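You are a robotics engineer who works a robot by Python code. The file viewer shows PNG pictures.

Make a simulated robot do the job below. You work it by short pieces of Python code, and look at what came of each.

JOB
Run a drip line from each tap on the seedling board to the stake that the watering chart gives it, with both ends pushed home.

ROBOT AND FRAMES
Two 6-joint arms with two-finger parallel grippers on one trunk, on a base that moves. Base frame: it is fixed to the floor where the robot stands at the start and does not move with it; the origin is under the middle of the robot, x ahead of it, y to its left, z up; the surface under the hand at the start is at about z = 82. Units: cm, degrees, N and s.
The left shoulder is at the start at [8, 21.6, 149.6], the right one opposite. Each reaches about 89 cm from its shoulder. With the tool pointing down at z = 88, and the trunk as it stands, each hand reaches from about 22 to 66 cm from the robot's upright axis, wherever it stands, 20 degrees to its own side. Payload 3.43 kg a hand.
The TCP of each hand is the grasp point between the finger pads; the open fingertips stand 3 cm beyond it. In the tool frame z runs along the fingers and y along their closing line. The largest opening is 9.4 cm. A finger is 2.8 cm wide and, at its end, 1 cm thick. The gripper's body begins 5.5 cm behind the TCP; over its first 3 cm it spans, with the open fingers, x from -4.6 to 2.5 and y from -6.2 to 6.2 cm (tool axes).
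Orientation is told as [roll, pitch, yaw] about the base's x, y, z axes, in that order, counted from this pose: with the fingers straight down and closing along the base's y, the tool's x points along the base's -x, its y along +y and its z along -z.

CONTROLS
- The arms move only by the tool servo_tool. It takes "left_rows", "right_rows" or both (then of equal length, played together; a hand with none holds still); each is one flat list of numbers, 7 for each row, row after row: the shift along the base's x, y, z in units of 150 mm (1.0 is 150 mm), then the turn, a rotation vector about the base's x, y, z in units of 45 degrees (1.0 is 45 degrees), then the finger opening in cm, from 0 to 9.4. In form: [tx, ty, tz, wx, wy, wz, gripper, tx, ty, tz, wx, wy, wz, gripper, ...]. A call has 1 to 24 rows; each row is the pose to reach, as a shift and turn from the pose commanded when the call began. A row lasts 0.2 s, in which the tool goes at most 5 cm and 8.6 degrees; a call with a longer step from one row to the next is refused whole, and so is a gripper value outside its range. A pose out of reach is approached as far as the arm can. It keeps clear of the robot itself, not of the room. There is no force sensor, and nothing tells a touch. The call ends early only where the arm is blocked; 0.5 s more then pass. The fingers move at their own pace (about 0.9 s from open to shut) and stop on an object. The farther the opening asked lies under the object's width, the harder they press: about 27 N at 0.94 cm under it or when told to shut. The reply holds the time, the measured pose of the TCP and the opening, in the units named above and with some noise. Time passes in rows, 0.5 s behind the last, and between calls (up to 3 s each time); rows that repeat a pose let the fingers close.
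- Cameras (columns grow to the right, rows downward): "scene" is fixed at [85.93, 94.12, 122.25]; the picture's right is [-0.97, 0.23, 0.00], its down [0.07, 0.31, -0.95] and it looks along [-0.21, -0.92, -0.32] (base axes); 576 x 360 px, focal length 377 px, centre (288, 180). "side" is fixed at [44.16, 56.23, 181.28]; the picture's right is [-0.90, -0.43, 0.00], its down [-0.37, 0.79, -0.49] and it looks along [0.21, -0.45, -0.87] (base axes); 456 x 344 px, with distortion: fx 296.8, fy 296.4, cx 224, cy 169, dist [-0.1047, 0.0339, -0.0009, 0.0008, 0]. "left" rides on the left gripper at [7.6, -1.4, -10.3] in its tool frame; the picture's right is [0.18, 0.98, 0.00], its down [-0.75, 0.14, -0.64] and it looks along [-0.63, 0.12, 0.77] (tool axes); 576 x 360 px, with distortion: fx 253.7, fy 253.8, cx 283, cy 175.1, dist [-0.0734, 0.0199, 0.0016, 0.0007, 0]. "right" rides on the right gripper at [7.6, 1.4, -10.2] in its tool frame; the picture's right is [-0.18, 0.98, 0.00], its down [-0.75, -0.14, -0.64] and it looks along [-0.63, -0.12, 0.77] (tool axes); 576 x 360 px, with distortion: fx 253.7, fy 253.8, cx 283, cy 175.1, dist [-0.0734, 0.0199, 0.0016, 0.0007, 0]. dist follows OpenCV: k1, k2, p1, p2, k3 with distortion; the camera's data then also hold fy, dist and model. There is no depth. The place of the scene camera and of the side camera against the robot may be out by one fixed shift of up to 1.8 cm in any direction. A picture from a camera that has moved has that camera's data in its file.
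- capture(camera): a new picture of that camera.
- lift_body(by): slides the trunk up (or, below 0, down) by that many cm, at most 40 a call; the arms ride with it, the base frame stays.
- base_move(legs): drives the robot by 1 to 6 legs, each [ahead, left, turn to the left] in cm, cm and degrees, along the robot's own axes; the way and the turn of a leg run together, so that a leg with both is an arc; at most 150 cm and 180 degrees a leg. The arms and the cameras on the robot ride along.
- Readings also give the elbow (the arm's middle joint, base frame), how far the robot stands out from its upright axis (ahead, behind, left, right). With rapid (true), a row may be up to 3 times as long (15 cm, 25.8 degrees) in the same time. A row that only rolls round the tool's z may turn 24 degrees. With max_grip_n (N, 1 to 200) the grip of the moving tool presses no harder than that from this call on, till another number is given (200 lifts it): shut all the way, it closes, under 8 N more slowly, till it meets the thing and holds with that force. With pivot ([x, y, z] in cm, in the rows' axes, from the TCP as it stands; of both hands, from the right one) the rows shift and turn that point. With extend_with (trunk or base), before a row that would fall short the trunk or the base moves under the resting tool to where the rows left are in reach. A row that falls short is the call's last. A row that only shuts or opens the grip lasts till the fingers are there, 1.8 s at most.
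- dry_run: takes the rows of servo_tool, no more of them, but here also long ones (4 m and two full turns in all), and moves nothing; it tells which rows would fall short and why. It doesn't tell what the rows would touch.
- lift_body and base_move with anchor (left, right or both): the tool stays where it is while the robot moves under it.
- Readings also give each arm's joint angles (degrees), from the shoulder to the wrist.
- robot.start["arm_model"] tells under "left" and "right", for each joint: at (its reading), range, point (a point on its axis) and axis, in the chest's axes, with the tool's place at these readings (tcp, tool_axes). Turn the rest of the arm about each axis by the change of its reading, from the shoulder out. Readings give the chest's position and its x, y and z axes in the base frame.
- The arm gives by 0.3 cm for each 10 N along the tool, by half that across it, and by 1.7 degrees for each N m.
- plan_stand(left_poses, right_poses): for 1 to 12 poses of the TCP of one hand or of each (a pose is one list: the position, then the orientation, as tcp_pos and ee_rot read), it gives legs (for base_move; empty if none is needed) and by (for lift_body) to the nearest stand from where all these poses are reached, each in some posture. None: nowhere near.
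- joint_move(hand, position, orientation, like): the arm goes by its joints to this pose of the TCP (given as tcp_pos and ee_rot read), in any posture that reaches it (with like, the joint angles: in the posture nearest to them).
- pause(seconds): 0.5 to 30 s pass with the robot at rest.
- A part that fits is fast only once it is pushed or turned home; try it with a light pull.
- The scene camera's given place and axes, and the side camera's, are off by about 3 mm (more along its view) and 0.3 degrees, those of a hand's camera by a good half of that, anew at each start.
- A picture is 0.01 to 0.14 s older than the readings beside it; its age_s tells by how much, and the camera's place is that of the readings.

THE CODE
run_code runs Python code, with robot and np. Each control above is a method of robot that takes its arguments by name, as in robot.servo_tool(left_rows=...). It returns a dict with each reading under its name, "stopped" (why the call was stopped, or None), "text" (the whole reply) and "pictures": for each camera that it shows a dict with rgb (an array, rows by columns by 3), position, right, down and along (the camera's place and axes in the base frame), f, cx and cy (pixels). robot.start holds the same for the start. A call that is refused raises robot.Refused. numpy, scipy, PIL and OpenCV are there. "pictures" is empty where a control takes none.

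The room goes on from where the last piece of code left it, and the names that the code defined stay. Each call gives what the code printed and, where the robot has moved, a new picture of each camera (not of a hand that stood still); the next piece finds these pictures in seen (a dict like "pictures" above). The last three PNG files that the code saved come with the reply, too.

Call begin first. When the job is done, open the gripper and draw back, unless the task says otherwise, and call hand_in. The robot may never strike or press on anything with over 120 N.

Request:
begin()

```text
The code runs in /workdir/runs/start0.
clock: 0.0
left_tcp_pos: [50.49, 50.66, 105.86]
left_ee_rot: [0.0, -0.1, 0.0]
left_finger_gap: 9.39
left_joint angles: [34.5, 27.9, 0.0, 81.6, 0.0, -109.5, -34.5]
left_elbow: [24.69, 33.02, 119.18]
right_tcp_pos: [54.15, -35.78, 99.94]
right_ee_rot: [0.1, 0.0, 0.0]
right_finger_gap: 9.42
right_joint angles: [17.1, 21.2, 0.0, 81.5, 0.0, -102.7, -17.1]
right_elbow: [23.92, -26.33, 117.08]
trunk travel left (down, up): [-82.7, 1.3]
robot x, y, heading: [0.21, 0.08, -0.2]
stands out: [59.0, 33.2, 56.9, 42.0]
chest position: [-0.02, -0.0, 149.61]
chest axes: [[1.0, 0.0, -0.0003], [0.0, 1.0, 0.0], [0.0003, 0.0, 1.0]]
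at 0 s; pictures: scene, right, left, side
```

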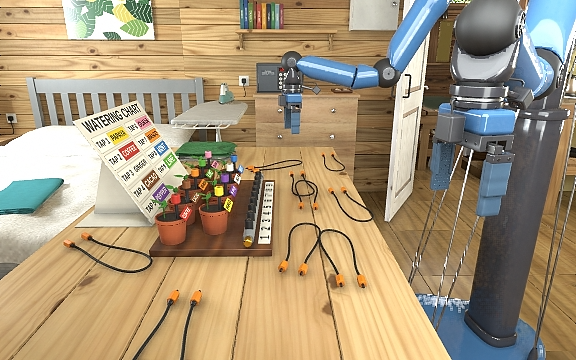

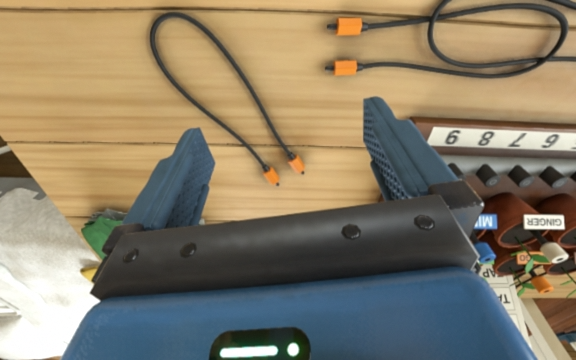

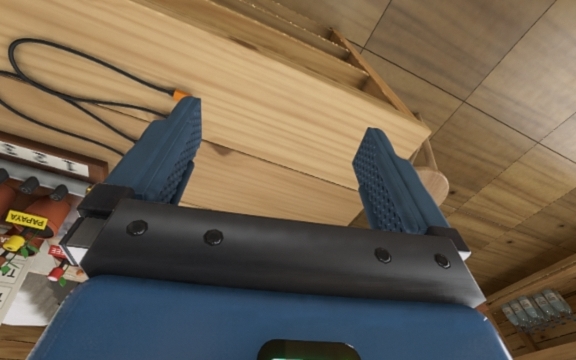

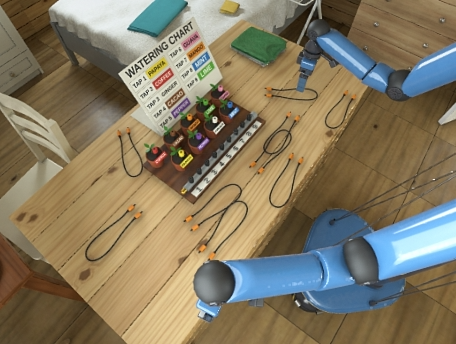

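```python
import cv2, os, json
from PIL import Image
print(robot.start.keys())
print(robot.start['text'])
print(robot.start['arm_model'])
P=robot.start['pictures']
for k,v in P.items():
    print(k,{a:b for a,b in v.items() if a!='rgb'}, v['rgb'].shape)
def save(img,name,box=None,s=3):
    if isinstance(img,dict): img=img['rgb']
    img=np.asarray(img).astype(np.uint8)
    if box is not None:
        x0,y0,x1,y1=box; img=img[y0:y1,x0:x1]
    im=cv2.resize(img,None,fx=s,fy=s,interpolation=cv2.INTER_CUBIC)
    Image.fromarray(im).save(name)
save(P['scene'],'a.png',(50,90,400,360),4)
save(P['side'],'b.png',(70,0,370,280),4)
```

```text
dict_keys(['stopped', 'text', 'clock', 'left_tcp_pos', 'left_ee_rot', 'left_finger_gap', 'left_joint angles', 'left_elbow', 'right_tcp_pos', 'right_ee_rot', 'right_finger_gap', 'right_joint angles', 'right_elbow', 'trunk travel left (down, up)', 'robot x, y, heading', 'stands out', 'chest position', 'chest axes', 'pictures', 'arm_model'])
clock: 0.0
left_tcp_pos: [50.49, 50.66, 105.86]
left_ee_rot: [0.0, -0.1, 0.0]
left_finger_gap: 9.39
left_joint angles: [34.5, 27.9, 0.0, 81.6, 0.0, -109.5, -34.5]
left_elbow: [24.69, 33.02, 119.18]
right_tcp_pos: [54.15, -35.78, 99.94]
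right_ee_rot: [0.1, 0.0, 0.0]
right_finger_gap: 9.42
right_joint angles: [17.1, 21.2, 0.0, 81.5, 0.0, -102.7, -17.1]
right_elbow: [23.92, -26.33, 117.08]
trunk travel left (down, up): [-82.7, 1.3]
robot x, y, heading: [0.21, 0.08, -0.2]
stands out: [59.0, 33.2, 56.9, 42.0]
chest position: [-0.02, -0.0, 149.61]
chest axes: [[1.0, 0.0, -0.0003], [0.0, 1.0, 0.0], [0.0003, 0.0, 1.0]]
{'left': {'at': [34.52, 27.87, 0.0, 81.6, 0.0, -109.47, -34.52], 'range': [[-107.0, 107.0], [-66.0, 124.0], [0.0, 0.0], [2.0, 147.0], [-164.0, 164.0], [-115.0, 115.0], [-172.0, 172.0]], 'point': [[7.96, 21.56, 10.21], [7.96, 21.56, 0.02], [12.15, 24.44, -9.59], [24.63, 33.01, -30.28], [33.54, 39.14, -30.38], [50.31, 50.68, -23.18], [50.31, 50.68, -30.18]], 'axis': [[-0.0003, 0.0, 1.0], [0.5667, -0.8239, 0.0001], [0.0, 0.0, 0.0], [0.5667, -0.8239, 0.0001], [-0.7767, -0.5342, -0.3336], [0.5667, -0.8239, 0.0001], [-0.0002, 0.0, 1.0]], 'slides': [False, False, False, False, False, False, False], 'tcp': [50.31, 50.68, -43.68], 'tool_axes': [[-1.0, 0.0, -0.0002], [0.0, 1.0, 0.0], [0.0002, 0.0, -1.0]]}, 'right': {'at': [17.13, 21.22, 0.0, 81.51, 0.0, -102.73, -17.13], 'range': [[-107.0, 107.0], [-66.0, 124.0], [0.0, 0.0], [2.0, 147.0], [-164.0, 164.0], [-115.0, 115.0], [-172.0, 172.0]], 'point': [[7.96, -21.57, 10.21], [7.96, -21.57, 0.02], [11.73, -22.73, -10.11], [23.8, -26.45, -32.42], [34.05, -29.61, -33.79], [54.18, -35.81, -29.03], [54.18, -35.81, -36.03]], 'axis': [[0.0003, 0.0, -1.0], [-0.2946, -0.9556, -0.0001], [0.0, 0.0, 0.0], [-0.2946, -0.9556, -0.0001], [0.9321, -0.2873, 0.2205], [-0.2946, -0.9556, 0.0], [0.0001, 0.0, -1.0]], 'slides': [False, False, False, False, False, False, False], 'tcp': [54.18, -35.81, -49.53], 'tool_axes': [[-1.0, 0.0, -0.0001], [0.0, 1.0, 0.0], [0.0001, 0.0, -1.0]]}}
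scene {'position': array([ 85.93,  94.12, 122.25]), 'right': array([-0.9744,  0.225 ,  0.    ]), 'down': array([ 0.0714,  0.3094, -0.9483]), 'along': array([-0.2133, -0.9239, -0.3175]), 'f': 377.2, 'cx': 288.0, 'cy': 180.0, 'age_s': 0.106} (360, 576, 3)
right {'position': array([ 46.61, -34.53, 110.08]), 'right': array([ 0.1835,  0.983 , -0.0016]), 'down': array([ 0.7543, -0.1397,  0.6415]), 'along': array([ 0.6304, -0.1189, -0.7671]), 'f': 253.7, 'cx': 283.0, 'cy': 175.1, 'fy': 253.8, 'dist': array([-0.0734,  0.0199,  0.0016,  0.0007,  0.    ]), 'model': 'radial', 'age_s': 0.108} (360, 576, 3)
left {'position': array([ 42.8 ,  49.27, 116.04]), 'right': array([-1.840e-01,  9.829e-01, -2.000e-04]), 'down': array([0.7543, 0.1414, 0.6411]), 'along': array([ 0.6302,  0.1179, -0.7674]), 'f': 253.7, 'cx': 283.0, 'cy': 175.1, 'fy': 253.8, 'dist': array([-0.0734,  0.0199,  0.0016,  0.0007,  0.    ]), 'model': 'radial', 'age_s': 0.109} (360, 576, 3)
side {'position': array([ 44.16,  56.23, 181.28]), 'right': array([-0.9037, -0.4282,  0.    ]), 'down': array([-0.3725,  0.7862, -0.493 ]), 'along': array([ 0.2111, -0.4455, -0.87  ]), 'f': 296.8, 'cx': 224.0, 'cy': 169.0, 'fy': 296.4, 'dist': array([-0.1047,  0.0339, -0.0009,  0.0008,  0.    ]), 'model': 'radial', 'age_s': 0.121} (344, 456, 3)
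at 0 s; pictures: a.png, b.png
```

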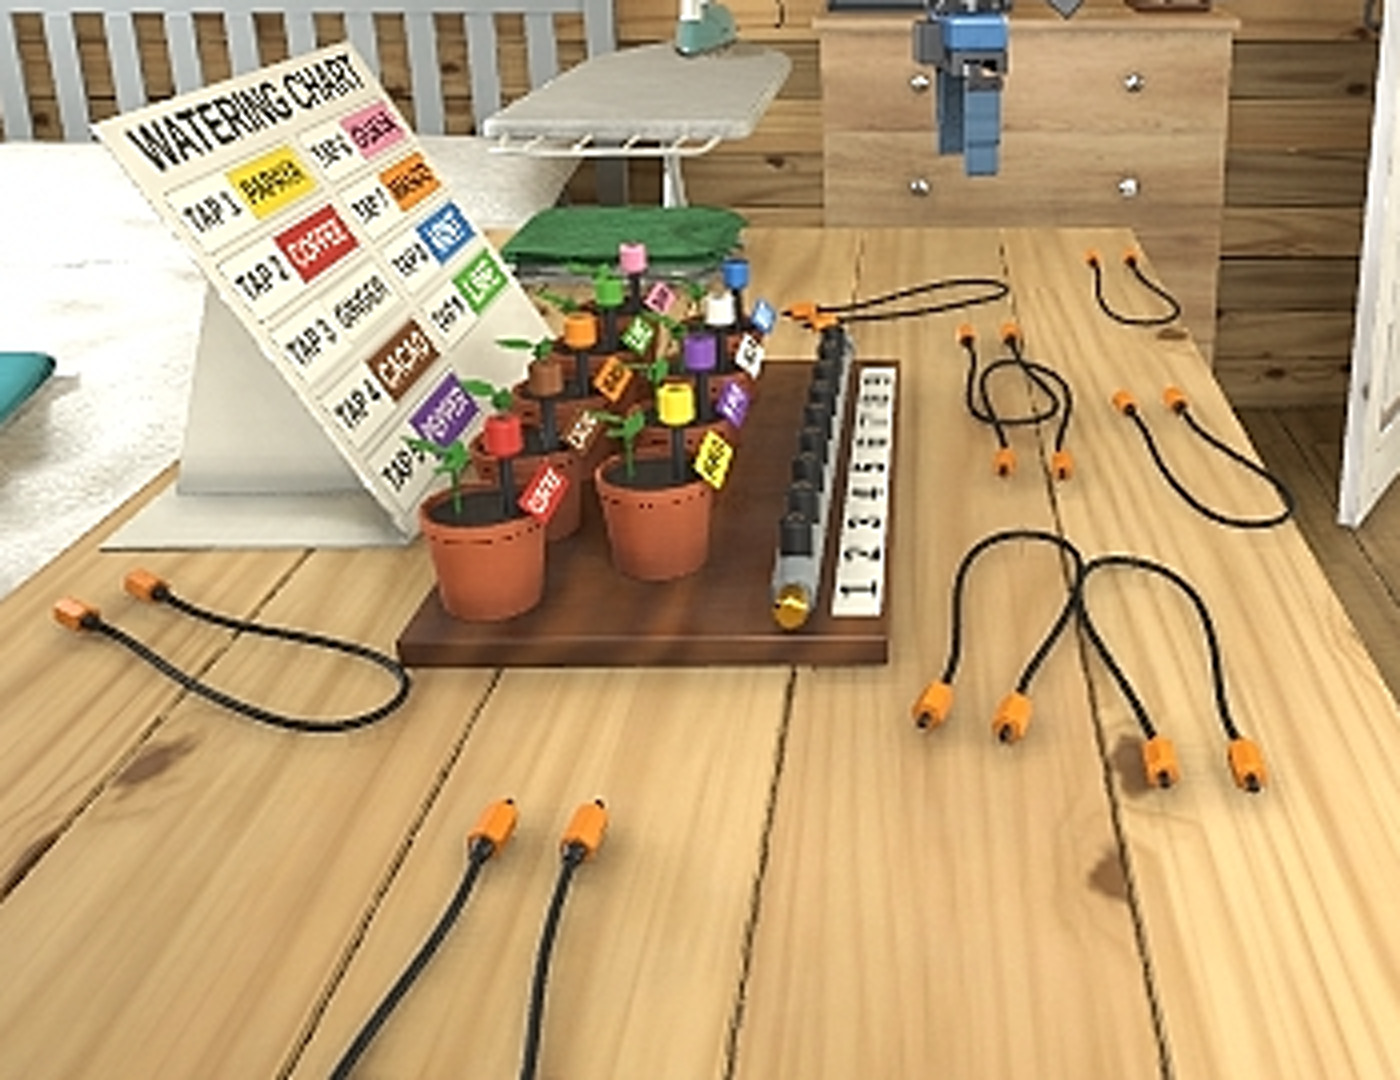

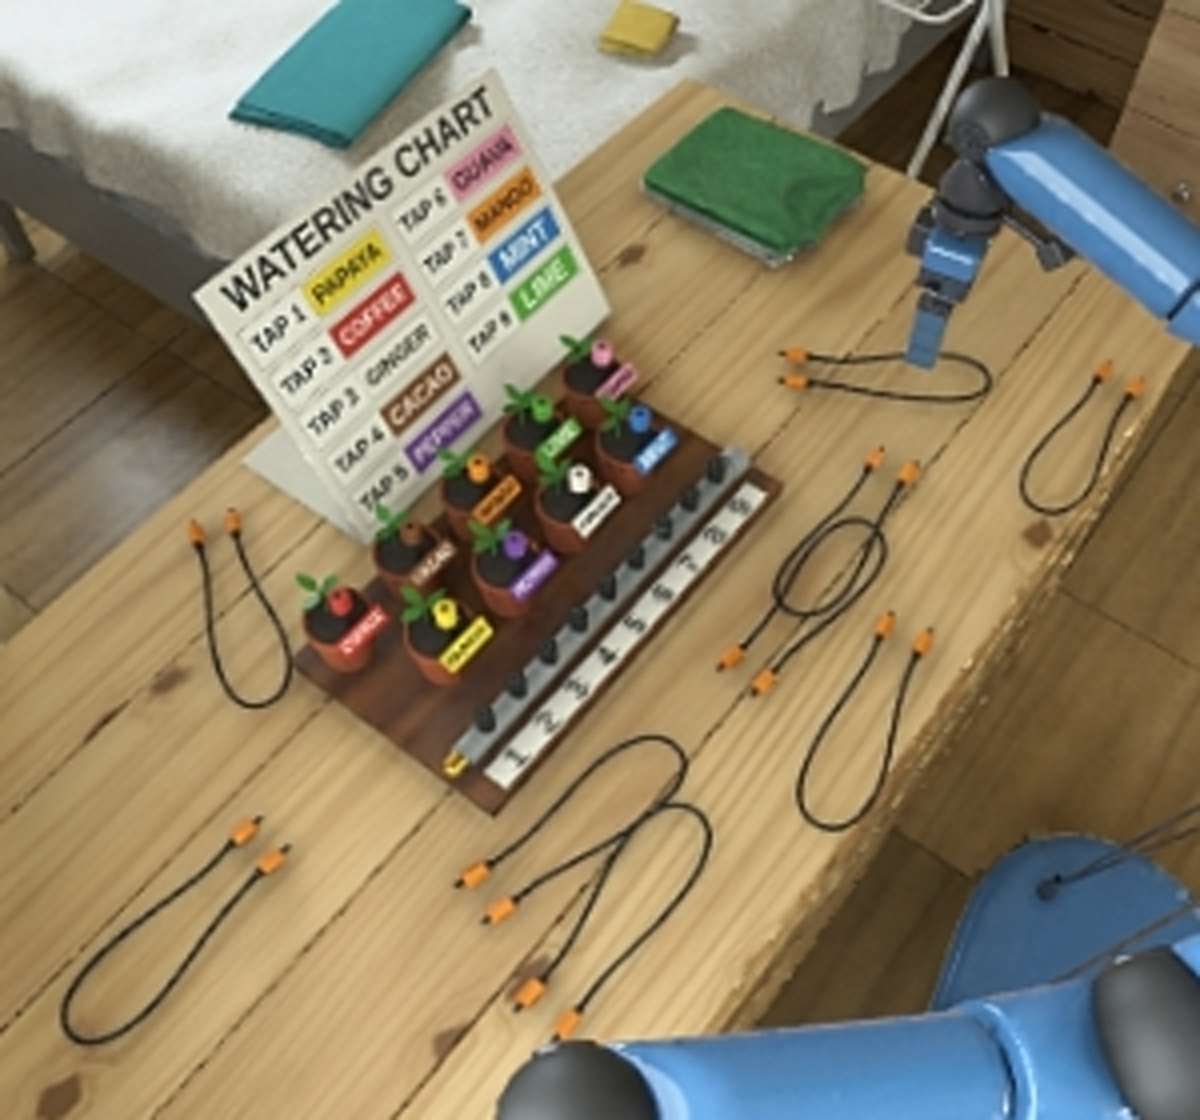

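```python
from scipy.spatial.transform import Rotation as Rot
np.set_printoptions(precision=2,suppress=True,linewidth=160)
def Kd(p):
    K=np.array([[p['f'],0,p['cx']],[0,p.get('fy',p['f']),p['cy']],[0,0,1.]])
    return K,np.array(p.get('dist',np.zeros(5)),float)
def Rc(p): return np.array([p['right'],p['down'],p['along']],float)
def ray(p,uv):
    K,d=Kd(p)
    n=cv2.undistortPoints(np.array(uv,float).reshape(1,1,2),K,d).ravel()
    v=Rc(p).T@np.array([n[0],n[1],1]); return np.array(p['position'],float),v/np.linalg.norm(v)
def onz(p,uv,z):
    o,v=ray(p,uv); return o+v*(z-o[2])/v[2]
def proj(p,X):
    K,d=Kd(p); X=np.array(X,float).reshape(-1,3)
    c=(X-p['position'])@Rc(p).T
    uv,_=cv2.projectPoints(c,np.zeros(3),np.zeros(3),K,d)
    return uv.reshape(-1,2).squeeze()
def tri(obs):
    A=np.zeros((3,3));b=np.zeros(3)
    for p,uv in obs:
        o,v=ray(p,uv); M=np.eye(3)-np.outer(v,v); A+=M;b+=M@o
    X=np.linalg.solve(A,b)
    return X,[np.round(proj(p,X)-uv,1) for p,uv in obs]
sc=lambda x,y:(50+(x+.5)/4-.5,90+(y+.5)/4-.5)
sd=lambda x,y:(70+(x+.5)/4-.5,(y+.5)/4-.5)
for n,a,b in [('yellow',(676,390),(445,607)),('red',(503,422),(341,596)),('blue',(736,264),(638,414)),('pink',(632,248),(602,348)),('tap1',(797,515),(484,710)),('boardcorner',(886,636),(497,812)),('bc2',(898,361),(783,482)),('chartTL',(92,122),(192,290)),('chartTR',(350,42),(497,68)),('con',(932,702),(474,874)),('con',(1247,762),(567,1024)),('con',(72,612),(196,535))]:
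    print(n,*tri([(P['scene'],sc(*a)),(P['side'],sd(*b))]))
for b in [(196,535),(233,522),(245,831),(273,860),(474,874),(499,910),(529,993),(567,1024),(731,657),(765,682),(875,459),(908,474),(885,625),(924,641),(1103,371),(1135,388),(793,355),(793,381)]:
    print(b,onz(P['side'],sd(*b),82.7))
```

```text
yellow [82.82 10.94 93.  ] [array([1.2, 0.6]), array([-0.6, -0.6])]
red [92.16 13.79 92.82] [array([1.9, 0.9]), array([-1. , -0.8])]
blue [ 76.86 -17.    92.93] [array([0.9, 0.4]), array([-0.5, -0.5])]
pink [ 84.22 -23.79  92.83] [array([1.3, 0.7]), array([-0.8, -0.8])]
tap1 [76.76 15.94 86.78] [array([0.9, 0.4]), array([-0.4, -0.5])]
boardcorner [72.64 22.46 81.94] [array([2.2, 1. ]), array([-0.9, -1.1])]
bc2 [ 63.01 -24.26  81.76] [array([1.1, 0.5]), array([-0.6, -0.7])]
chartTL [114.46  -1.54 107.54] [array([1.4, 0.8]), array([-0.9, -0.6])]
chartTR [106.04 -43.51 107.04] [array([1.5, 0.9]), array([-1.1, -0.9])]
con [71.61 28.54 81.41] [array([1.4, 0.6]), array([-0.5, -0.7])]
con [58.15 36.89 81.29] [array([1.2, 0.5]), array([-0.4, -0.6])]
con [116.84   8.3   81.29] [array([2.8, 1.2]), array([-1.3, -0.9])]
(196, 535) [115.03   9.13  82.7 ]
(233, 522) [112.43   6.07  82.7 ]
(245, 831) [91.57 34.48 82.7 ]
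(273, 860) [87.73 35.7  82.7 ]
(474, 874) [70.96 29.05 82.7 ]
(499, 910) [67.44 31.01 82.7 ]
(529, 993) [61.77 36.34 82.7 ]
(567, 1024) [57.75 37.3  82.7 ]
(731, 657) [59.16 -0.99 82.7 ]
(765, 682) [55.16  0.18 82.7 ]
(875, 459) [ 54.64 -30.52  82.7 ]
(908, 474) [ 50.77 -30.1   82.7 ]
(885, 625) [ 46.84 -10.89  82.7 ]
(924, 641) [ 42.76 -10.79  82.7 ]
(1103, 371) [ 35.05 -54.68  82.7 ]
(1135, 388) [ 31.07 -53.75  82.7 ]
(793, 355) [ 68.12 -41.06  82.7 ]
(793, 381) [ 66.68 -37.28  82.7 ]
at 0 s; pictures: none, as the robot has not moved
```

```python
for uv in [(371,87),(340,145),(300,196),(262,250),(230,297),(190,343),(243,20),(10,217),(100,135)]:
    X=onz(P['side'],uv,81.6); print(uv,X, X[:2]@[.98,-.2], X[:2]@[.2,.98])
for uv in [(333,147),(375,220),(410,290),(452,359),(0,283),(90,210)]:
    X=onz(P['scene'],uv,81.6); print(uv,X, X[:2]@[.98,-.2], X[:2]@[.2,.98])
for i in range(4):
    r=robot.capture(camera='right'); print(r['text'] if i==0 else '', r['pictures']['right']['position'],r['pictures']['right']['along'].tolist(), r.get('right_tcp_pos'))
save(P['scene'],'a.png',(380,0,576,360),3)
save(P['side'],'b.png',(180,130,456,344),4)
save(P['right'],'c.png',(230,0,576,300),4)
```

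```text
(371, 87) [ 24.46 -65.14  81.6 ] 37.003401589381625 -58.94805104988613
(340, 145) [ 30.11 -25.48  81.6 ] 34.59966360451333 -18.94864219623385
(300, 196) [38.04  3.55 81.6 ] 36.57016801568669 11.085204967276615
(262, 250) [43.32 28.11 81.6 ] 36.82922076326672 36.2133170020369
(230, 297) [46.76 46.35 81.6 ] 36.55878881013455 54.78019160122358
(190, 343) [51.97 63.46 81.6 ] 38.23866553623451 72.58718462153622
(243, 20) [ 99.81 -85.94  81.6 ] 114.9990212582157 -64.25632558110053
(10, 217) [131.41  57.85  81.6 ] 117.21247266687563 82.9762348763534
(100, 135) [122.67  12.7   81.6 ] 117.67908615158323 36.9771815869814
(333, 147) [ 27.73 -66.05  81.6 ] 40.385619822736345 -59.1831048559295
(375, 220) [44.07 12.52 81.6 ] 40.68768511525558 21.085731117043863
(410, 290) [51.19 42.05 81.6 ] 41.75872754661407 51.44994300829191
(452, 359) [53.99 58.14 81.6 ] 41.28079361500096 67.77989795593678
(0, 283) [124.73  22.81  81.6 ] 117.67020894774048 47.30079831288209
(90, 210) [117.37 -11.14  81.6 ] 117.24603950259768 12.56010792281222
taken [ 46.61 -34.53 110.08] [0.6304, -0.1189, -0.7671] None
 [ 46.61 -34.53 110.08] [0.6304, -0.1189, -0.7671] None
 [ 46.61 -34.53 110.08] [0.6304, -0.1189, -0.7671] None
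 [ 46.61 -34.53 110.08] [0.6304, -0.1189, -0.7671] None
at 0 s; pictures: a.png, b.png, c.png
```

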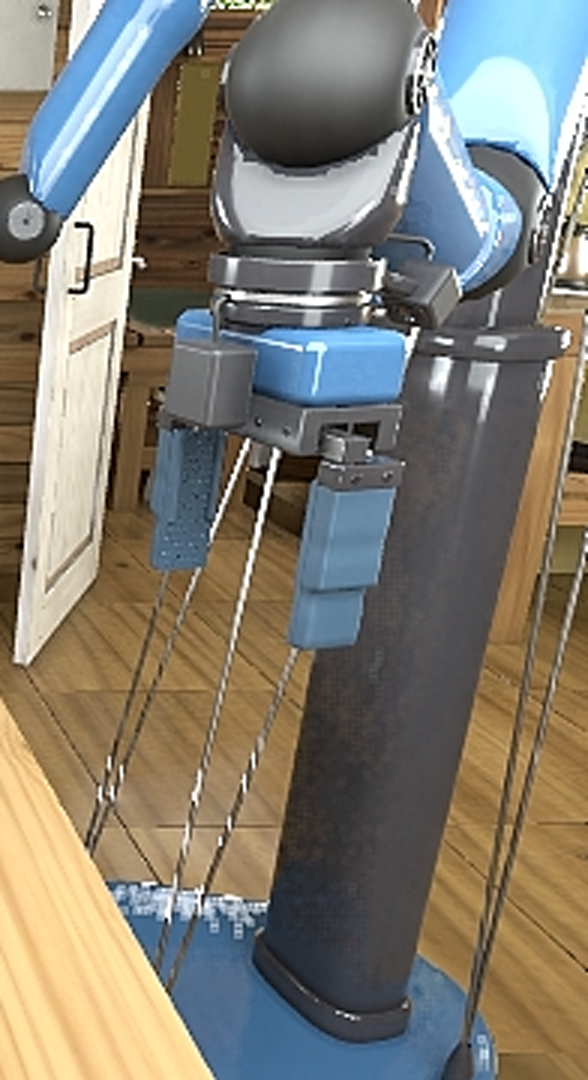

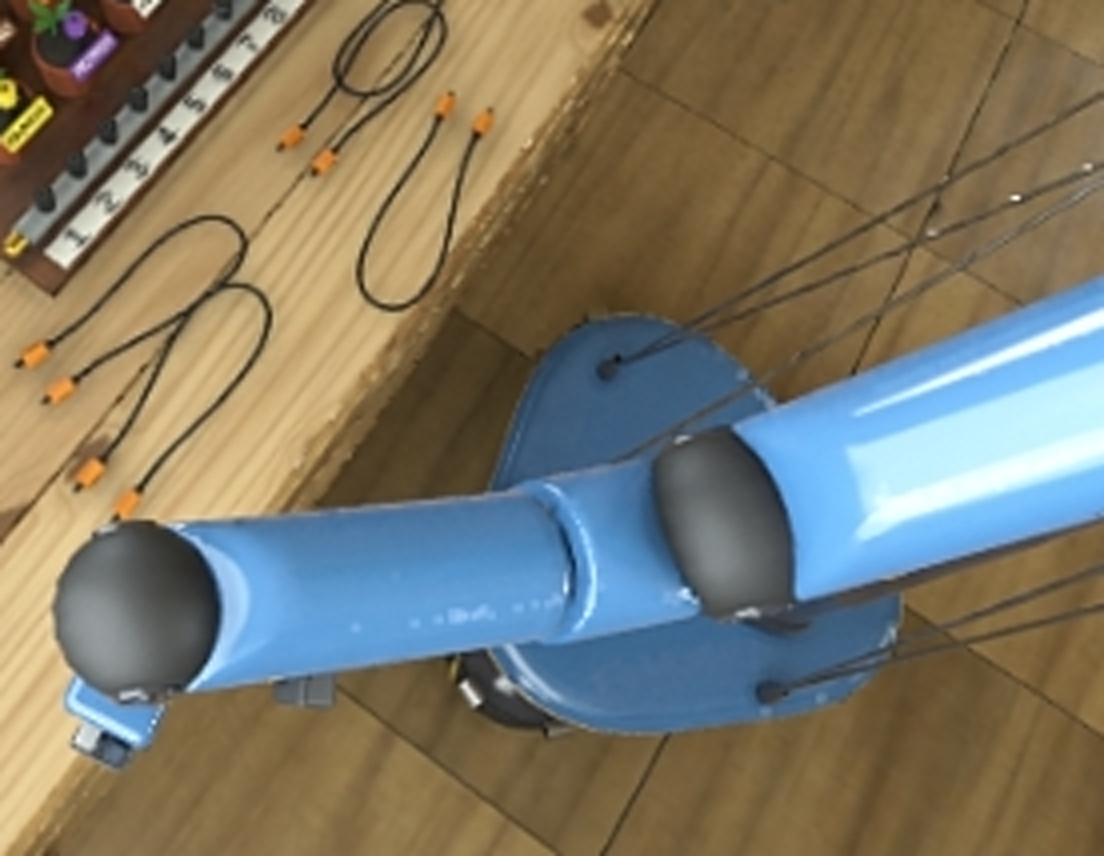

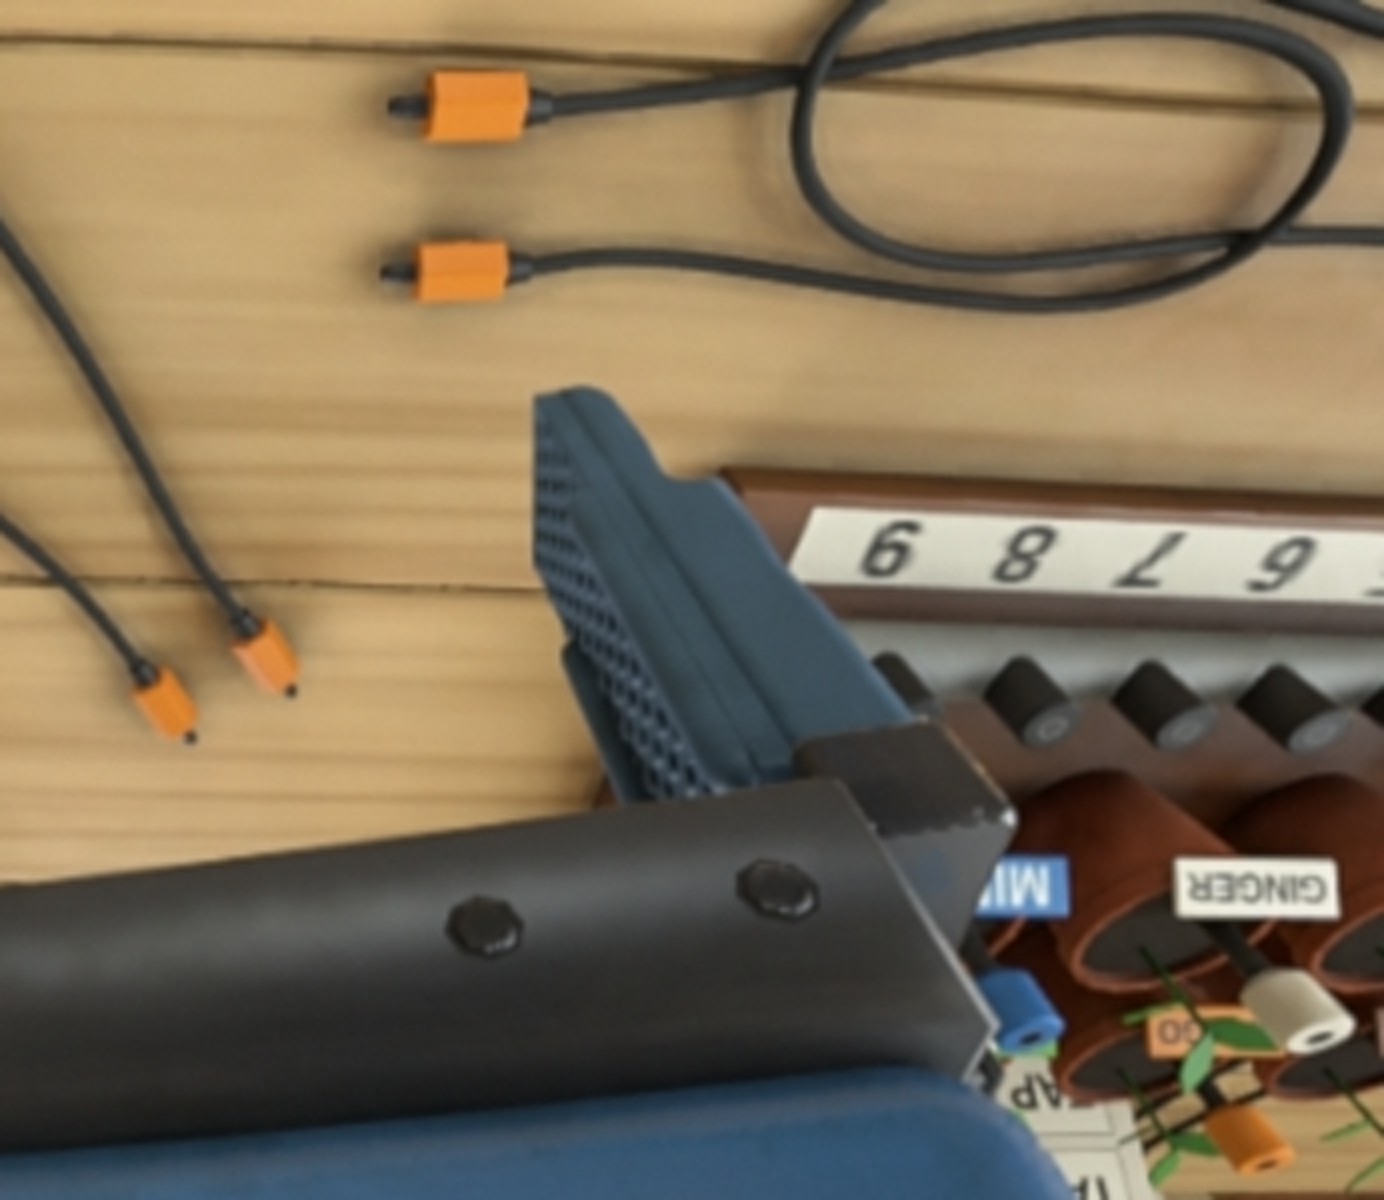

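```python
R0=np.array([[-1,0,0],[0,1,0],[0,0,-1.]])
S=dict(robot.start)
GR={'left':9.4,'right':9.4}
def upd(r):
    for k,v in r.items():
        if k not in('pictures',): S[k]=v
    if r.get('stopped'): print('STOPPED:',r['stopped'])
    return r
def e2R(e): return Rot.from_euler('xyz',e,degrees=True).as_matrix()@R0
def R2e(R): return Rot.from_matrix(R@R0.T).as_euler('xyz',degrees=True)
def meas(h): return np.array(S[h+'_tcp_pos'],float),e2R(S[h+'_ee_rot'])
CMD={h:meas(h) for h in('left','right')}
CMD['left']=(np.array([50.42,50.66,105.8]),R0.copy()); CMD['right']=(np.array([54.18,-35.85,99.92]),R0.copy())
def mkrows(h,wps,vs=3.5,ws=7.5):
    # wps: list of (p,R,g[,hold])
    p0,Rs=CMD[h]; pc,Rcur=p0,Rs; out=[]
    for w in wps:
        p,R,g=w[:3]
        p=pc if p is None else np.array(p,float); R=Rcur if R is None else R
        rv=Rot.from_matrix(R@Rcur.T).as_rotvec()
        n=max(1,int(np.ceil(max(np.linalg.norm(p-pc)/vs,np.degrees(np.linalg.norm(rv))/ws))))
        for i in range(1,n+1):
            out.append((pc+(p-pc)*i/n,Rot.from_rotvec(rv*i/n).as_matrix()@Rcur,g))
        for i in range(w[3] if len(w)>3 else 0): out.append(out[-1])
        pc,Rcur=p,R
    return out
def flat(h,seq):
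    p0,Rs=CMD[h]; o=[]
    for p,R,g in seq:
        o+=list((p-p0)/15)+list(np.degrees(Rot.from_matrix(R@Rs.T).as_rotvec())/45)+[GR[h] if g is None else g]
    return [float(x) for x in o]
def play(h,seq,**kw):
    i=0; r=None
    while i<len(seq):
        ch=seq[i:i+20]; i+=20
        gl=GR[h]; ch2=[]
        for p,R,g in ch:
            gl=gl if g is None else g; ch2.append((p,R,gl))
        r=upd(robot.servo_tool(**{h+'_rows':flat(h,ch2)},**kw))
        GR[h]=gl
        pm,Rm=meas(h)
        if r.get('stopped') or np.linalg.norm(pm-ch[-1][0])>1.5:
            print('short/blocked',r['text'][:600]); CMD[h]=(pm,Rm); r['bad']=True; return r
        CMD[h]=(ch[-1][0].copy(),ch[-1][1].copy())
    return r
def go(h,p=None,R=None,g=None,vs=3.5,ws=7.5,hold=0,**kw):
    return play(h,mkrows(h,[(p,R,g,hold)],vs,ws),**kw)
def path(h,wps,vs=3.5,ws=7.5,**kw): return play(h,mkrows(h,wps,vs,ws),**kw)
def st(h):
    pm,Rm=meas(h)
    print(h,'p',pm,'err',pm-CMD[h][0],'rot',S[h+'_ee_rot'],'rerr',np.degrees(Rot.from_matrix(Rm@CMD[h][1].T).as_rotvec()),'gap',S[h+'_finger_gap'],'q',S[h+'_joint angles'],'elb',S[h+'_elbow'],'t',S['clock'])
def cap(c): return robot.capture(camera=c)['pictures'][c]
def Rz(a): return Rot.from_euler('z',a,degrees=True).as_matrix()
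def Ry(a): return Rot.from_euler('y',a,degrees=True).as_matrix()
def Rx(a): return Rot.from_euler('x',a,degrees=True).as_matrix()
r=go('right',[54,-31,91],Rz(0)@Ry(15)@R0)
print(r['text']); print(r['pictures'].keys()); st('right')
A1=cap('right'); save(A1,'a.png',None,2)
```

```text
clock: 1.2
left_tcp_pos: [50.48, 50.65, 105.85]
left_ee_rot: [0.0, -0.1, 0.0]
left_finger_gap: 9.39
left_joint angles: [34.5, 27.9, 0.0, 81.5, 0.0, -109.4, -34.5]
left_elbow: [24.69, 33.02, 119.18]
right_tcp_pos: [54.07, -30.93, 91.13]
right_ee_rot: [0.1, 15.0, 0.0]
right_finger_gap: 9.42
right_joint angles: [10.4, 30.6, 0.0, 49.3, -2.6, -94.7, -10.3]
right_elbow: [29.39, -25.58, 120.3]
right joints allow a turn about the tool's z of: [180.0, -160.0]
trunk travel left (down, up): [-82.7, 1.3]
robot x, y, heading: [0.21, 0.08, -0.2]
stands out: [64.6, 33.2, 56.9, 37.2]
chest position: [-0.07, -0.01, 149.61]
chest axes: [[1.0, -0.0001, 0.0001], [0.0001, 1.0, 0.0], [-0.0001, 0.0, 1.0]]
dict_keys([])
right p [ 54.07 -30.93  91.13] err [0.07 0.07 0.13] rot [0.1, 15.0, 0.0] rerr [ 0.1  -0.   -0.03] gap 9.42 q [10.4, 30.6, 0.0, 49.3, -2.6, -94.7, -10.3] elb [29.39, -25.58, 120.3] t 1.2
at 1 s; pictures: scene, right, side, a.png
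```

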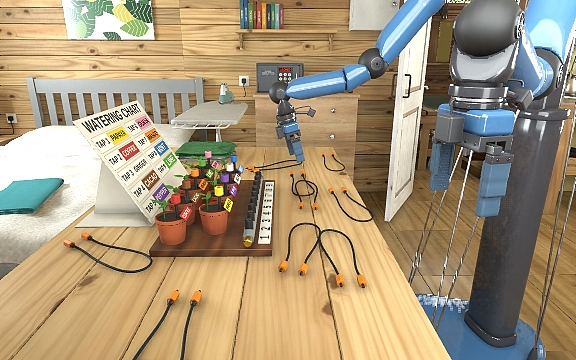

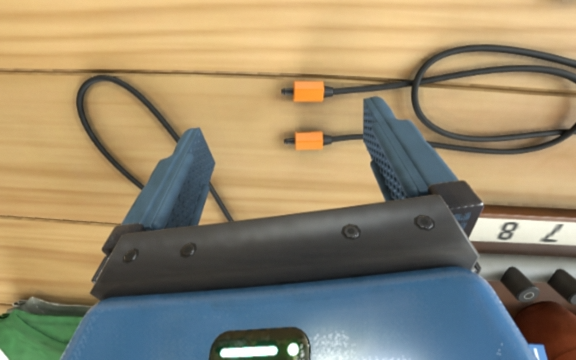

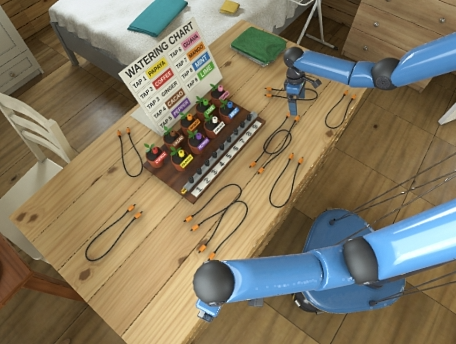

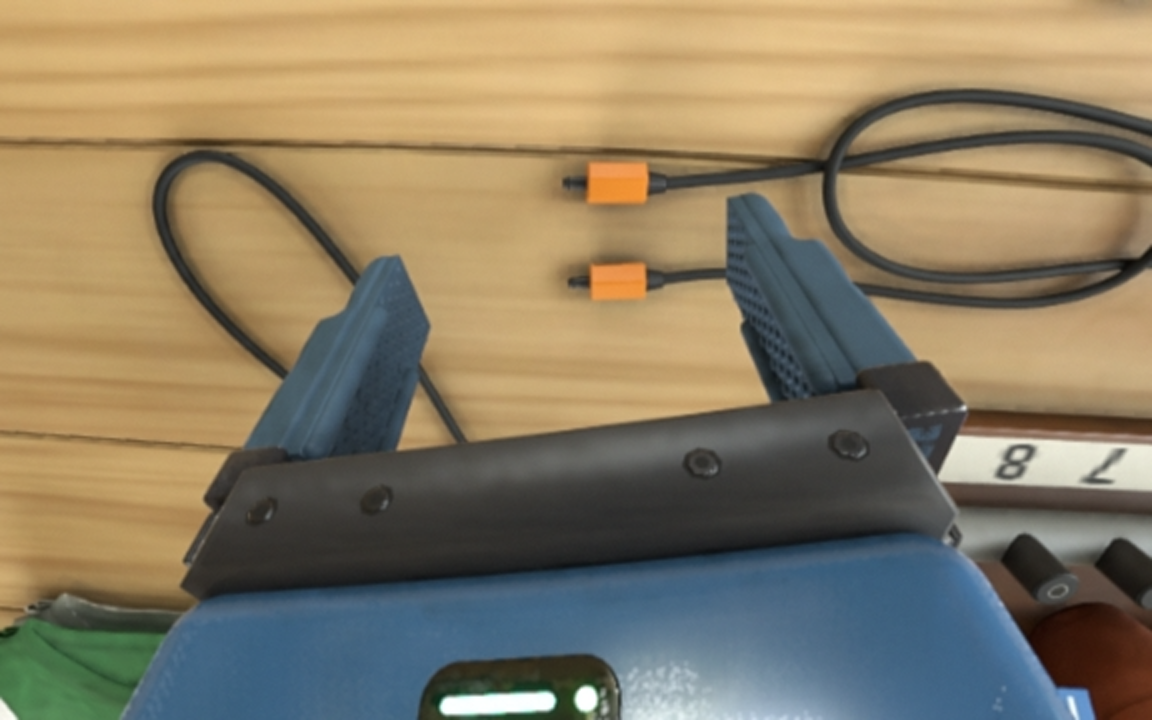

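```python
def avgcap(c,n=3):
    ps=[cap(c) for i in range(n)]
    p=dict(ps[-1]); p['rgb']=np.mean([q['rgb'].astype(float) for q in ps],0).round().astype(np.uint8); return p
A1=avgcap('right',4)
save(A1,'a.png',(270,70,350,160),12)
def orange(p,minA=15):
    im=p['rgb'].astype(float); r,g,b=im[...,0],im[...,1],im[...,2]
    hsv=cv2.cvtColor(p['rgb'].astype(np.uint8),cv2.COLOR_RGB2HSV)
    m=((hsv[...,0]>=7)&(hsv[...,0]<=17)&(hsv[...,1]>165)&(hsv[...,2]>130)).astype(np.uint8)
    n,l,stt,c=cv2.connectedComponentsWithStats(m)
    return [(c[i].round(2),stt[i]) for i in range(1,n) if stt[i,4]>=minA]
print(orange(A1)); print(orange(P['right']))
print({k:v for k,v in A1.items() if k!='rgb'})
a=orange(A1); b=orange(P['right'])
for i in range(2):
    print(tri([(A1,a[i][0]),(P['right'],b[i][0])]))
```

```text
[(array([308.55,  92.87]), array([293,  83,  31,  19, 485], dtype=int32)), (array([308.5 , 140.04]), array([295, 131,  28,  18, 432], dtype=int32))]
[(array([348.38,  25.61]), array([335,  17,  27,  18, 416], dtype=int32)), (array([344.46,  66.92]), array([333,  60,  24,  15, 315], dtype=int32)), (array([297.76, 163.23]), array([290, 155,  14,  16, 113], dtype=int32)), (array([271.79, 175.45]), array([264, 167,  15,  17, 143], dtype=int32)), (array([541.77, 284.72]), array([531, 277,  21,  16, 197], dtype=int32))]
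{'position': array([ 49.19, -29.45, 103.02]), 'right': array([ 0.18,  0.98, -0.05]), 'down': array([ 0.89, -0.14,  0.42]), 'along': array([ 0.41, -0.12, -0.9 ]), 'f': 253.7, 'cx': 283.0, 'cy': 175.1, 'fy': 253.8, 'dist': array([-0.07,  0.02,  0.  ,  0.  ,  0.  ]), 'model': 'radial', 'age_s': 0.126}
(array([ 52.07, -28.83,  81.12]), [array([-0.2,  0.8]), array([ 0.2, -0.7])])
(array([ 56.22, -29.39,  80.91]), [array([0., 1.]), array([ 0. , -0.8])])
at 1 s; pictures: a.png
```

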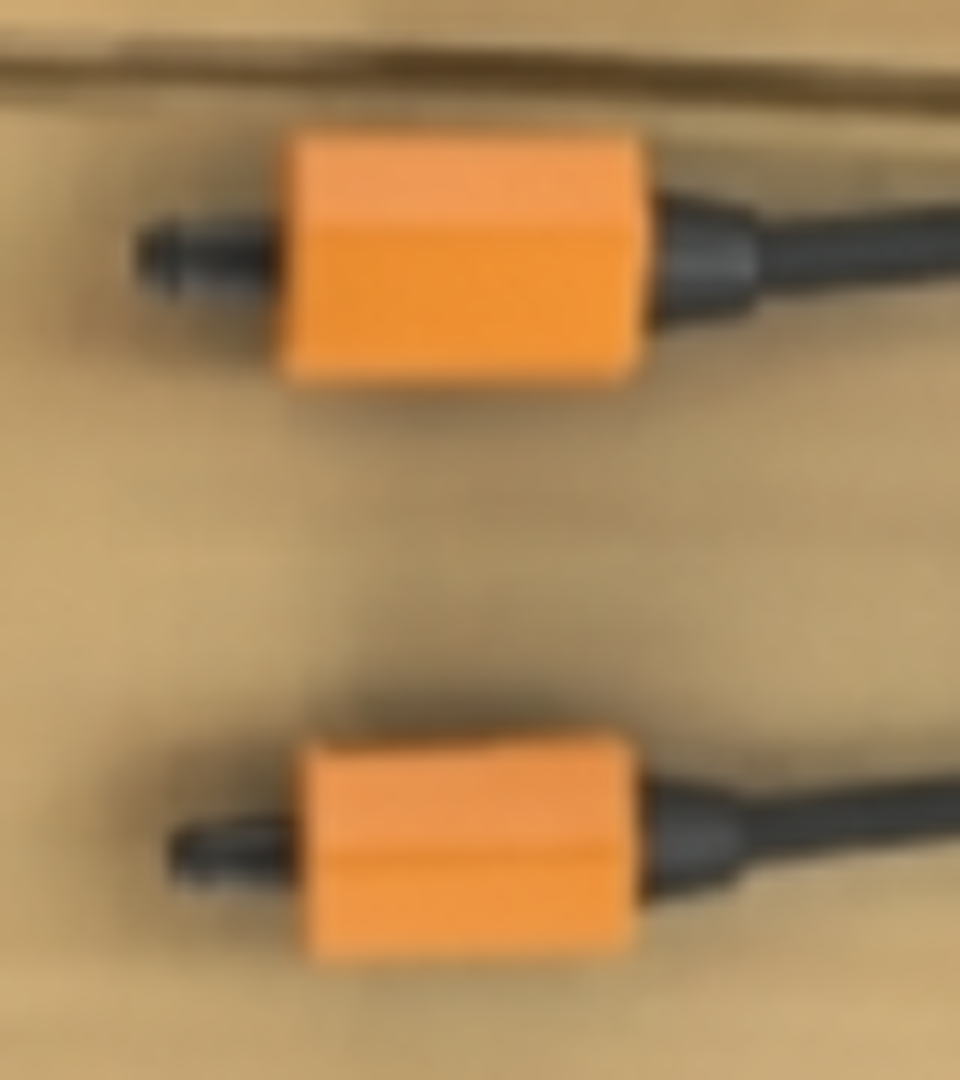

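```python
for z in (10,20,30): print(z,onz(P['side'],(332,222),z),onz(P['side'],(373,303),z),onz(P['side'],(302,250),z),onz(P['side'],(330,208),z))
go('right',[48,-36,108],R0)
r=upd(robot.base_move(legs=[[0,0,-11.5],[12,12,0]]))
print(r['text'])
```

```text
10 [ 10.08 -26.01  10.  ] [-24.04   9.96  10.  ] [21.49 -1.86 10.  ] [ 13.76 -34.46  10.  ]
20 [ 12.07 -21.21  20.  ] [-20.05  12.66  20.  ] [22.82  1.53 20.  ] [ 15.54 -29.17  20.  ]
30 [ 14.06 -16.41  30.  ] [-16.07  15.36  30.  ] [24.14  4.92 30.  ] [ 17.31 -23.87  30.  ]
short/blocked clock: 2.6
left_tcp_pos: [50.46, 50.66, 105.86]
left_ee_rot: [0.0, -0.1, 0.0]
left_finger_gap: 9.39
left_joint angles: [34.5, 27.9, 0.0, 81.5, 0.0, -109.4, -34.5]
left_elbow: [24.69, 33.02, 119.18]
right_tcp_pos: [49.4, -34.7, 103.63]
right_ee_rot: [-0.1, 3.4, -0.1]
right_finger_gap: 9.42
right_joint angles: [17.1, 16.4, 0.0, 95.4, -1.2, -115.1, -17.6]
right_elbow: [21.39, -25.67, 116.07]
right hand out of reach, approached as far as the arm can: row 5 (row 5: joint 5 at its end (1 is at the shoulder); short by 1.7 cm and 1.0 degrees)
right joints allow a turn about the tool's z of: [190.0, -1
clock: 5.8
left_tcp_pos: [73.57, 49.11, 105.57]
left_ee_rot: [-0.1, 0.1, -11.4]
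left_finger_gap: 9.39
left_joint angles: [34.5, 27.9, 0.0, 81.5, 0.0, -109.4, -34.5]
left_elbow: [44.82, 36.67, 119.1]
right_tcp_pos: [55.95, -34.35, 103.72]
right_ee_rot: [-0.1, 3.6, -11.4]
right_finger_gap: 9.42
right_joint angles: [17.1, 16.6, 0.0, 95.2, -1.2, -115.1, -17.6]
right_elbow: [29.87, -19.9, 115.97]
trunk travel left (down, up): [-82.7, 1.3]
robot x, y, heading: [14.26, 9.25, -11.6]
stands out: [55.9, 40.3, 57.0, 40.8]
chest position: [14.24, 9.48, 149.6]
chest axes: [[0.9803, -0.1977, -0.001], [0.1977, 0.9803, -0.0009], [0.0012, 0.0007, 1.0]]
at 6 s; pictures: scene, right, left, side
```

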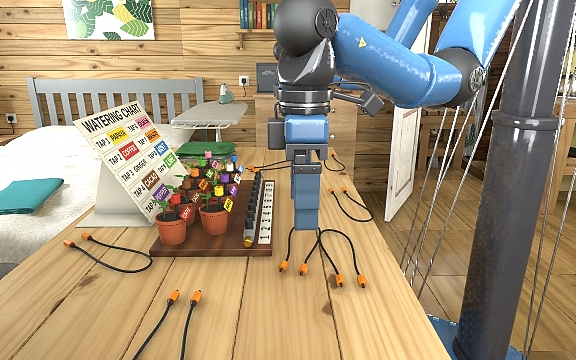

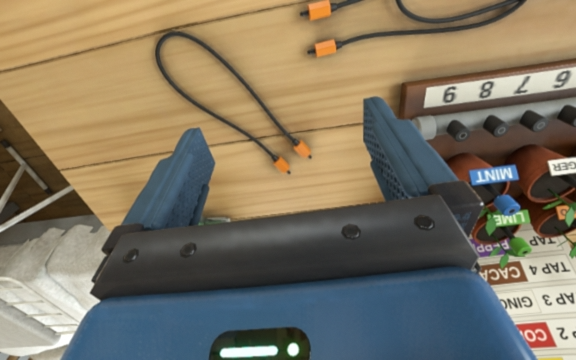

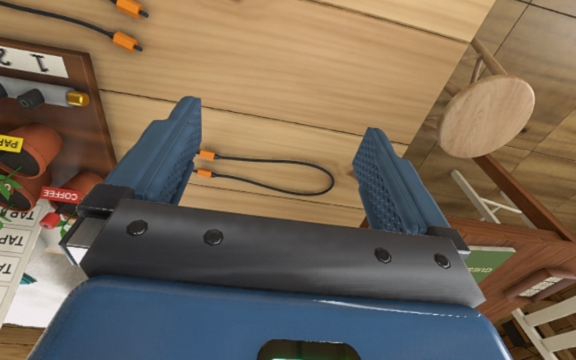

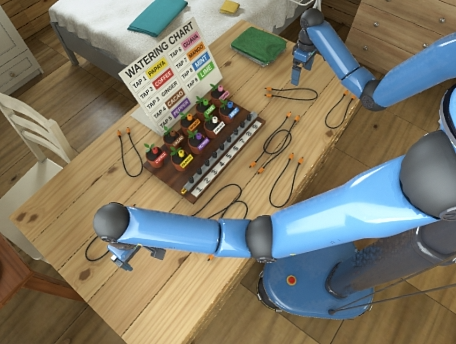

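```python
r=upd(robot.base_move(legs=[[8,0,0]]))
print(r['text'])
T=Rz(-11.5)   # table axes -> base axes
def meas(h): return T.T@np.array(S[h+'_tcp_pos'],float),T.T@e2R(S[h+'_ee_rot'])
def flat(h,seq):
    p0,Rs=CMD[h]; o=[]
    for p,R,g in seq:
        o+=list(T@(p-p0)/15)+list(T@np.degrees(Rot.from_matrix(R@Rs.T).as_rotvec())/45)+[GR[h] if g is None else g]
    return [float(x) for x in o]
def cv(p):
    p=dict(p)
    for k in('position','right','down','along'): p[k]=T.T@np.array(p[k],float)
    return p
def cap(c):
    p=cv(robot.capture(camera=c)['pictures'][c]); p['cam']=c
    if c in('left','right'): p['tool']=meas(c)
    return p
def sync():
    for h in('left','right'): CMD[h]=meas(h)
sync()
AM=robot.start['arm_model']
def chest(): return T.T@np.array(S['chest position']),T.T@np.array(S['chest axes']).T
def fk(h,q,ch=None):
    m=AM[h]; R=np.eye(3); t=np.zeros(3); pts=[]
    for i in range(7):
        a=np.array(m['axis'][i]); pt=np.array(m['point'][i]); pts.append(R@pt+t)
        if i==2: continue
        Ri=Rot.from_rotvec(a/np.linalg.norm(a)*np.radians(q[i]-m['at'][i])).as_matrix()
        t=t+R@(pt-Ri@pt); R=R@Ri
    c,Rch=ch if ch is not None else chest()
    return c+Rch@(R@np.array(m['tcp'])+t),Rch@R@np.array(m['tool_axes']).T,[c+Rch@x for x in pts]
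for h in('left','right'):
    p,R,pts=fk(h,S[h+'_joint angles']); print(p,meas(h)[0],np.degrees(Rot.from_matrix(R@meas(h)[1].T).as_rotvec()),pts[3],T.T@S[h+'_elbow'],pts[1])
print(chest())
```

```text
STOPPED: stopped in leg 1: the robot was blocked (the scanner: something stands in the base's way); the commanded pose is now the measured one
clock: 9.8
left_tcp_pos: [80.15, 47.68, 105.82]
left_ee_rot: [0.0, 0.0, -11.4]
left_finger_gap: 9.39
left_joint angles: [34.5, 27.9, 0.0, 81.5, 0.0, -109.4, -34.5]
left_elbow: [51.51, 35.51, 119.09]
right_tcp_pos: [62.41, -35.98, 103.67]
right_ee_rot: [-0.2, 3.6, -11.4]
right_finger_gap: 9.42
right_joint angles: [17.1, 16.6, 0.0, 95.2, -1.2, -115.1, -17.6]
right_elbow: [36.24, -21.74, 115.78]
trunk travel left (down, up): [-82.7, 1.3]
robot x, y, heading: [21.02, 8.02, -11.5]
stands out: [55.8, 37.2, 56.9, 40.9]
chest position: [20.81, 7.96, 149.56]
chest axes: [[0.9802, -0.1979, -0.0002], [0.1979, 0.9802, 0.0], [0.0003, 0.0, 1.0]]
stopped in leg 1: the robot was blocked (the scanner: something stands in the base's way); the commanded pose is now the measured one
[ 69.06  62.7  105.84] [ 69.04  62.7  105.82] [-0.    0.   -0.01] [ 43.39  45.   119.29] [ 43.4   45.07 119.09] [ 26.73  33.52 149.58]
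[ 68.35 -22.73 103.8 ] [ 68.33 -22.82 103.67] [ 0.13 -0.11 -0.  ] [ 40.09 -13.68 115.91] [ 39.85 -14.08 115.78] [ 26.8   -9.61 149.58]
(array([ 18.81,  11.95, 149.56]), array([[ 1., -0.,  0.],
       [ 0.,  1.,  0.],
       [-0.,  0.,  1.]]))
at 10 s; pictures: scene, right, left, side
```

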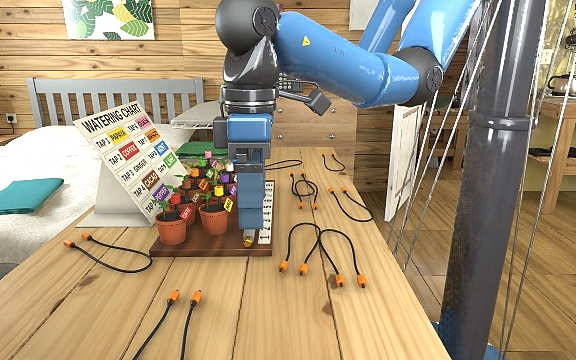

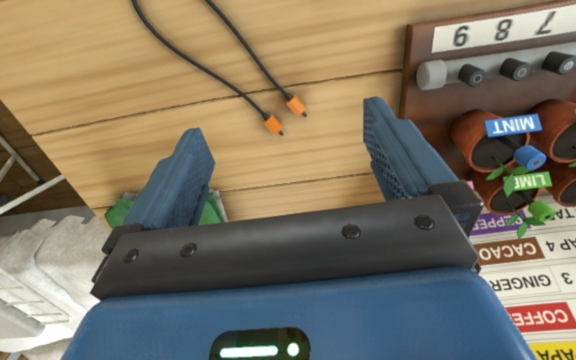

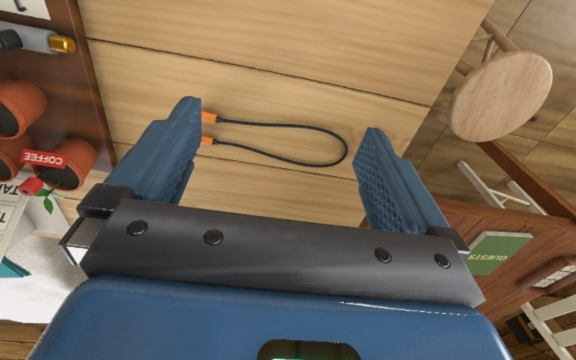

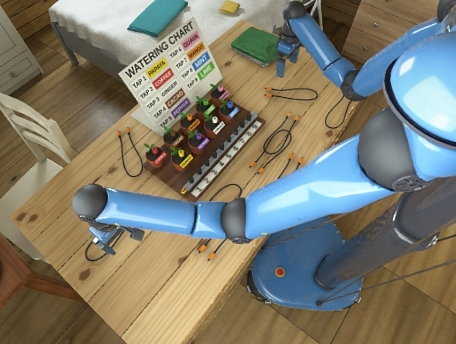

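```python
from scipy.optimize import least_squares
IDX=[0,1,3,4,5,6]
def ik(h,p,R,q0=None,ch=None):
    q0=np.array(S[h+'_joint angles'] if q0 is None else q0,float); ch=ch or chest()
    def f(x):
        q=np.zeros(7); q[IDX]=x; pp,RR,_=fk(h,q,ch)
        return np.r_[pp-p,20*Rot.from_matrix(RR@R.T).as_rotvec()]
    s=least_squares(f,q0[IDX],method='lm',x_scale=10,max_nfev=300); q=np.zeros(7); q[IDX]=s.x
    rg=np.array(AM[h]['range']); mg=np.minimum(q-rg[:,0],rg[:,1]-q); mg[2]=999
    return q,np.linalg.norm(s.fun),mg.min()
def chk(h,wps,verbose=True,dz=0):
    seq=mkrows(h,wps,5,12); q=np.array(S[h+'_joint angles']); ok=True; worst=(999,None); ch=chest(); ch=(ch[0]+[0,0,dz],ch[1]); ez=999; jump=0
    for i,(p,R,g) in enumerate(seq):
        qn,e,m=ik(h,p,R,q,ch); 
        if i or not dz: jump=max(jump,np.abs(qn-q).max())
        q=qn
        if e>0.05: m=-100-e
        ez=min(ez,fk(h,q,ch)[2][3][2])
        if m<worst[0]: worst=(m,i,q.round(0))
    if verbose: print('chk',h,'n',len(seq),'worst margin',round(worst[0],1),worst[1:],'end q',q.round(0),'elbow z',round(ez,1),'jump',round(jump))
    return worst[0]>1.5 and jump<45
def gochk(h,wps,**kw):
    if not chk(h,wps,False):
        chk(h,wps); raise RuntimeError('path not ok')
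    return path(h,wps,**kw)
def tool(yaw,tilt=0,roll=0):
    # heading yaw, fingers leaning forward by tilt; camera on the back/under side; roll about the tool axis
    return Rz(yaw)@Ry(-tilt)@R0@Rz(roll)
SV=[]
def survey(h,poses):
    for p,R in poses:
        gochk(h,[(p,R,None,1)]); c=avgcap(h,3); SV.append(c); print(len(SV)-1,meas(h)[0]-CMD[h][0],np.degrees(Rot.from_matrix(meas(h)[1]@CMD[h][1].T).as_rotvec()))
def mont(ims,name,cols=2,s=1.0):
    ims=[(i['rgb'] if isinstance(i,dict) else i).astype(np.uint8) for i in ims]
    H=max(i.shape[0] for i in ims); W=max(i.shape[1] for i in ims)
    rows=(len(ims)+cols-1)//cols; M=np.zeros((rows*H,cols*W,3),np.uint8)
    for k,i in enumerate(ims): M[k//cols*H:k//cols*H+i.shape[0],k%cols*W:k%cols*W+i.shape[1]]=i
    save(M,name,None,s)
survey('right',[([78,-4,102],tool(0,-5)),([78,8,102],tool(10,-5)),([78,20,102],tool(25,-5)),([74,12,101],tool(0,15))])
mont(SV,'a.png',2,1.5)
```

```text
chk right n 6 worst margin 1.0 (0, array([  12.,   18.,    0.,   92.,   -1., -114.,  -12.])) end q [  -6.   30.    0.   71.    1. -106.    6.] elbow z 116.3 jump 7
Traceback (most recent call last):
  File "code8", line 40, in <module>
    survey('right',[([78,-4,102],tool(0,-5)),([78,8,102],tool(10,-5)),([78,20,102],tool(25,-5)),([74,12,101],tool(0,15))])
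    ~~~~~~^^^^^^^^^^^^^^^^^^^^^^^^^^^^^^^^^^^^^^^^^^^^^^^^^^^^^^^^^^^^^^^^^^^^^^^^^^^^^^^^^^^^^^^^^^^^^^^^^^^^^^^^^^^^^^^^
  File "code8", line 33, in survey
    gochk(h,[(p,R,None,1)]); c=avgcap(h,3); SV.append(c); print(len(SV)-1,meas(h)[0]-CMD[h][0],np.degrees(Rot.from_matrix(meas(h)[1]@CMD[h][1].T).as_rotvec()))
    ~~~~~^^^^^^^^^^^^^^^^^^
  File "code8", line 25, in gochk
    chk(h,wps); raise RuntimeError('path not ok')
                ^^^^^^^^^^^^^^^^^^^^^^^^^^^^^^^^^
RuntimeError: path not ok
at 10 s; pictures: none, as the robot has not moved
```

```python
go('right',[72,-20,102],tool(0,0))
survey('right',[([78,-4,102],tool(0,-5)),([78,8,102],tool(10,-5)),([78,20,102],tool(25,-5)),([74,12,101],tool(0,15))])
mont(SV,'a.png',2,1.5)
```

```text
0 [ 0.07  0.03 -0.02] [ 0.1  -0.1  -0.01]
1 [-0.18  0.21  0.09] [ 0.1   0.02 -0.21]
2 [-0.02  0.13  0.12] [ 0.13 -0.05 -0.21]
3 [-0.06  0.22  0.01] [ 0.  -0.1  0.2]
at 18 s; pictures: scene, right, side, a.png
```

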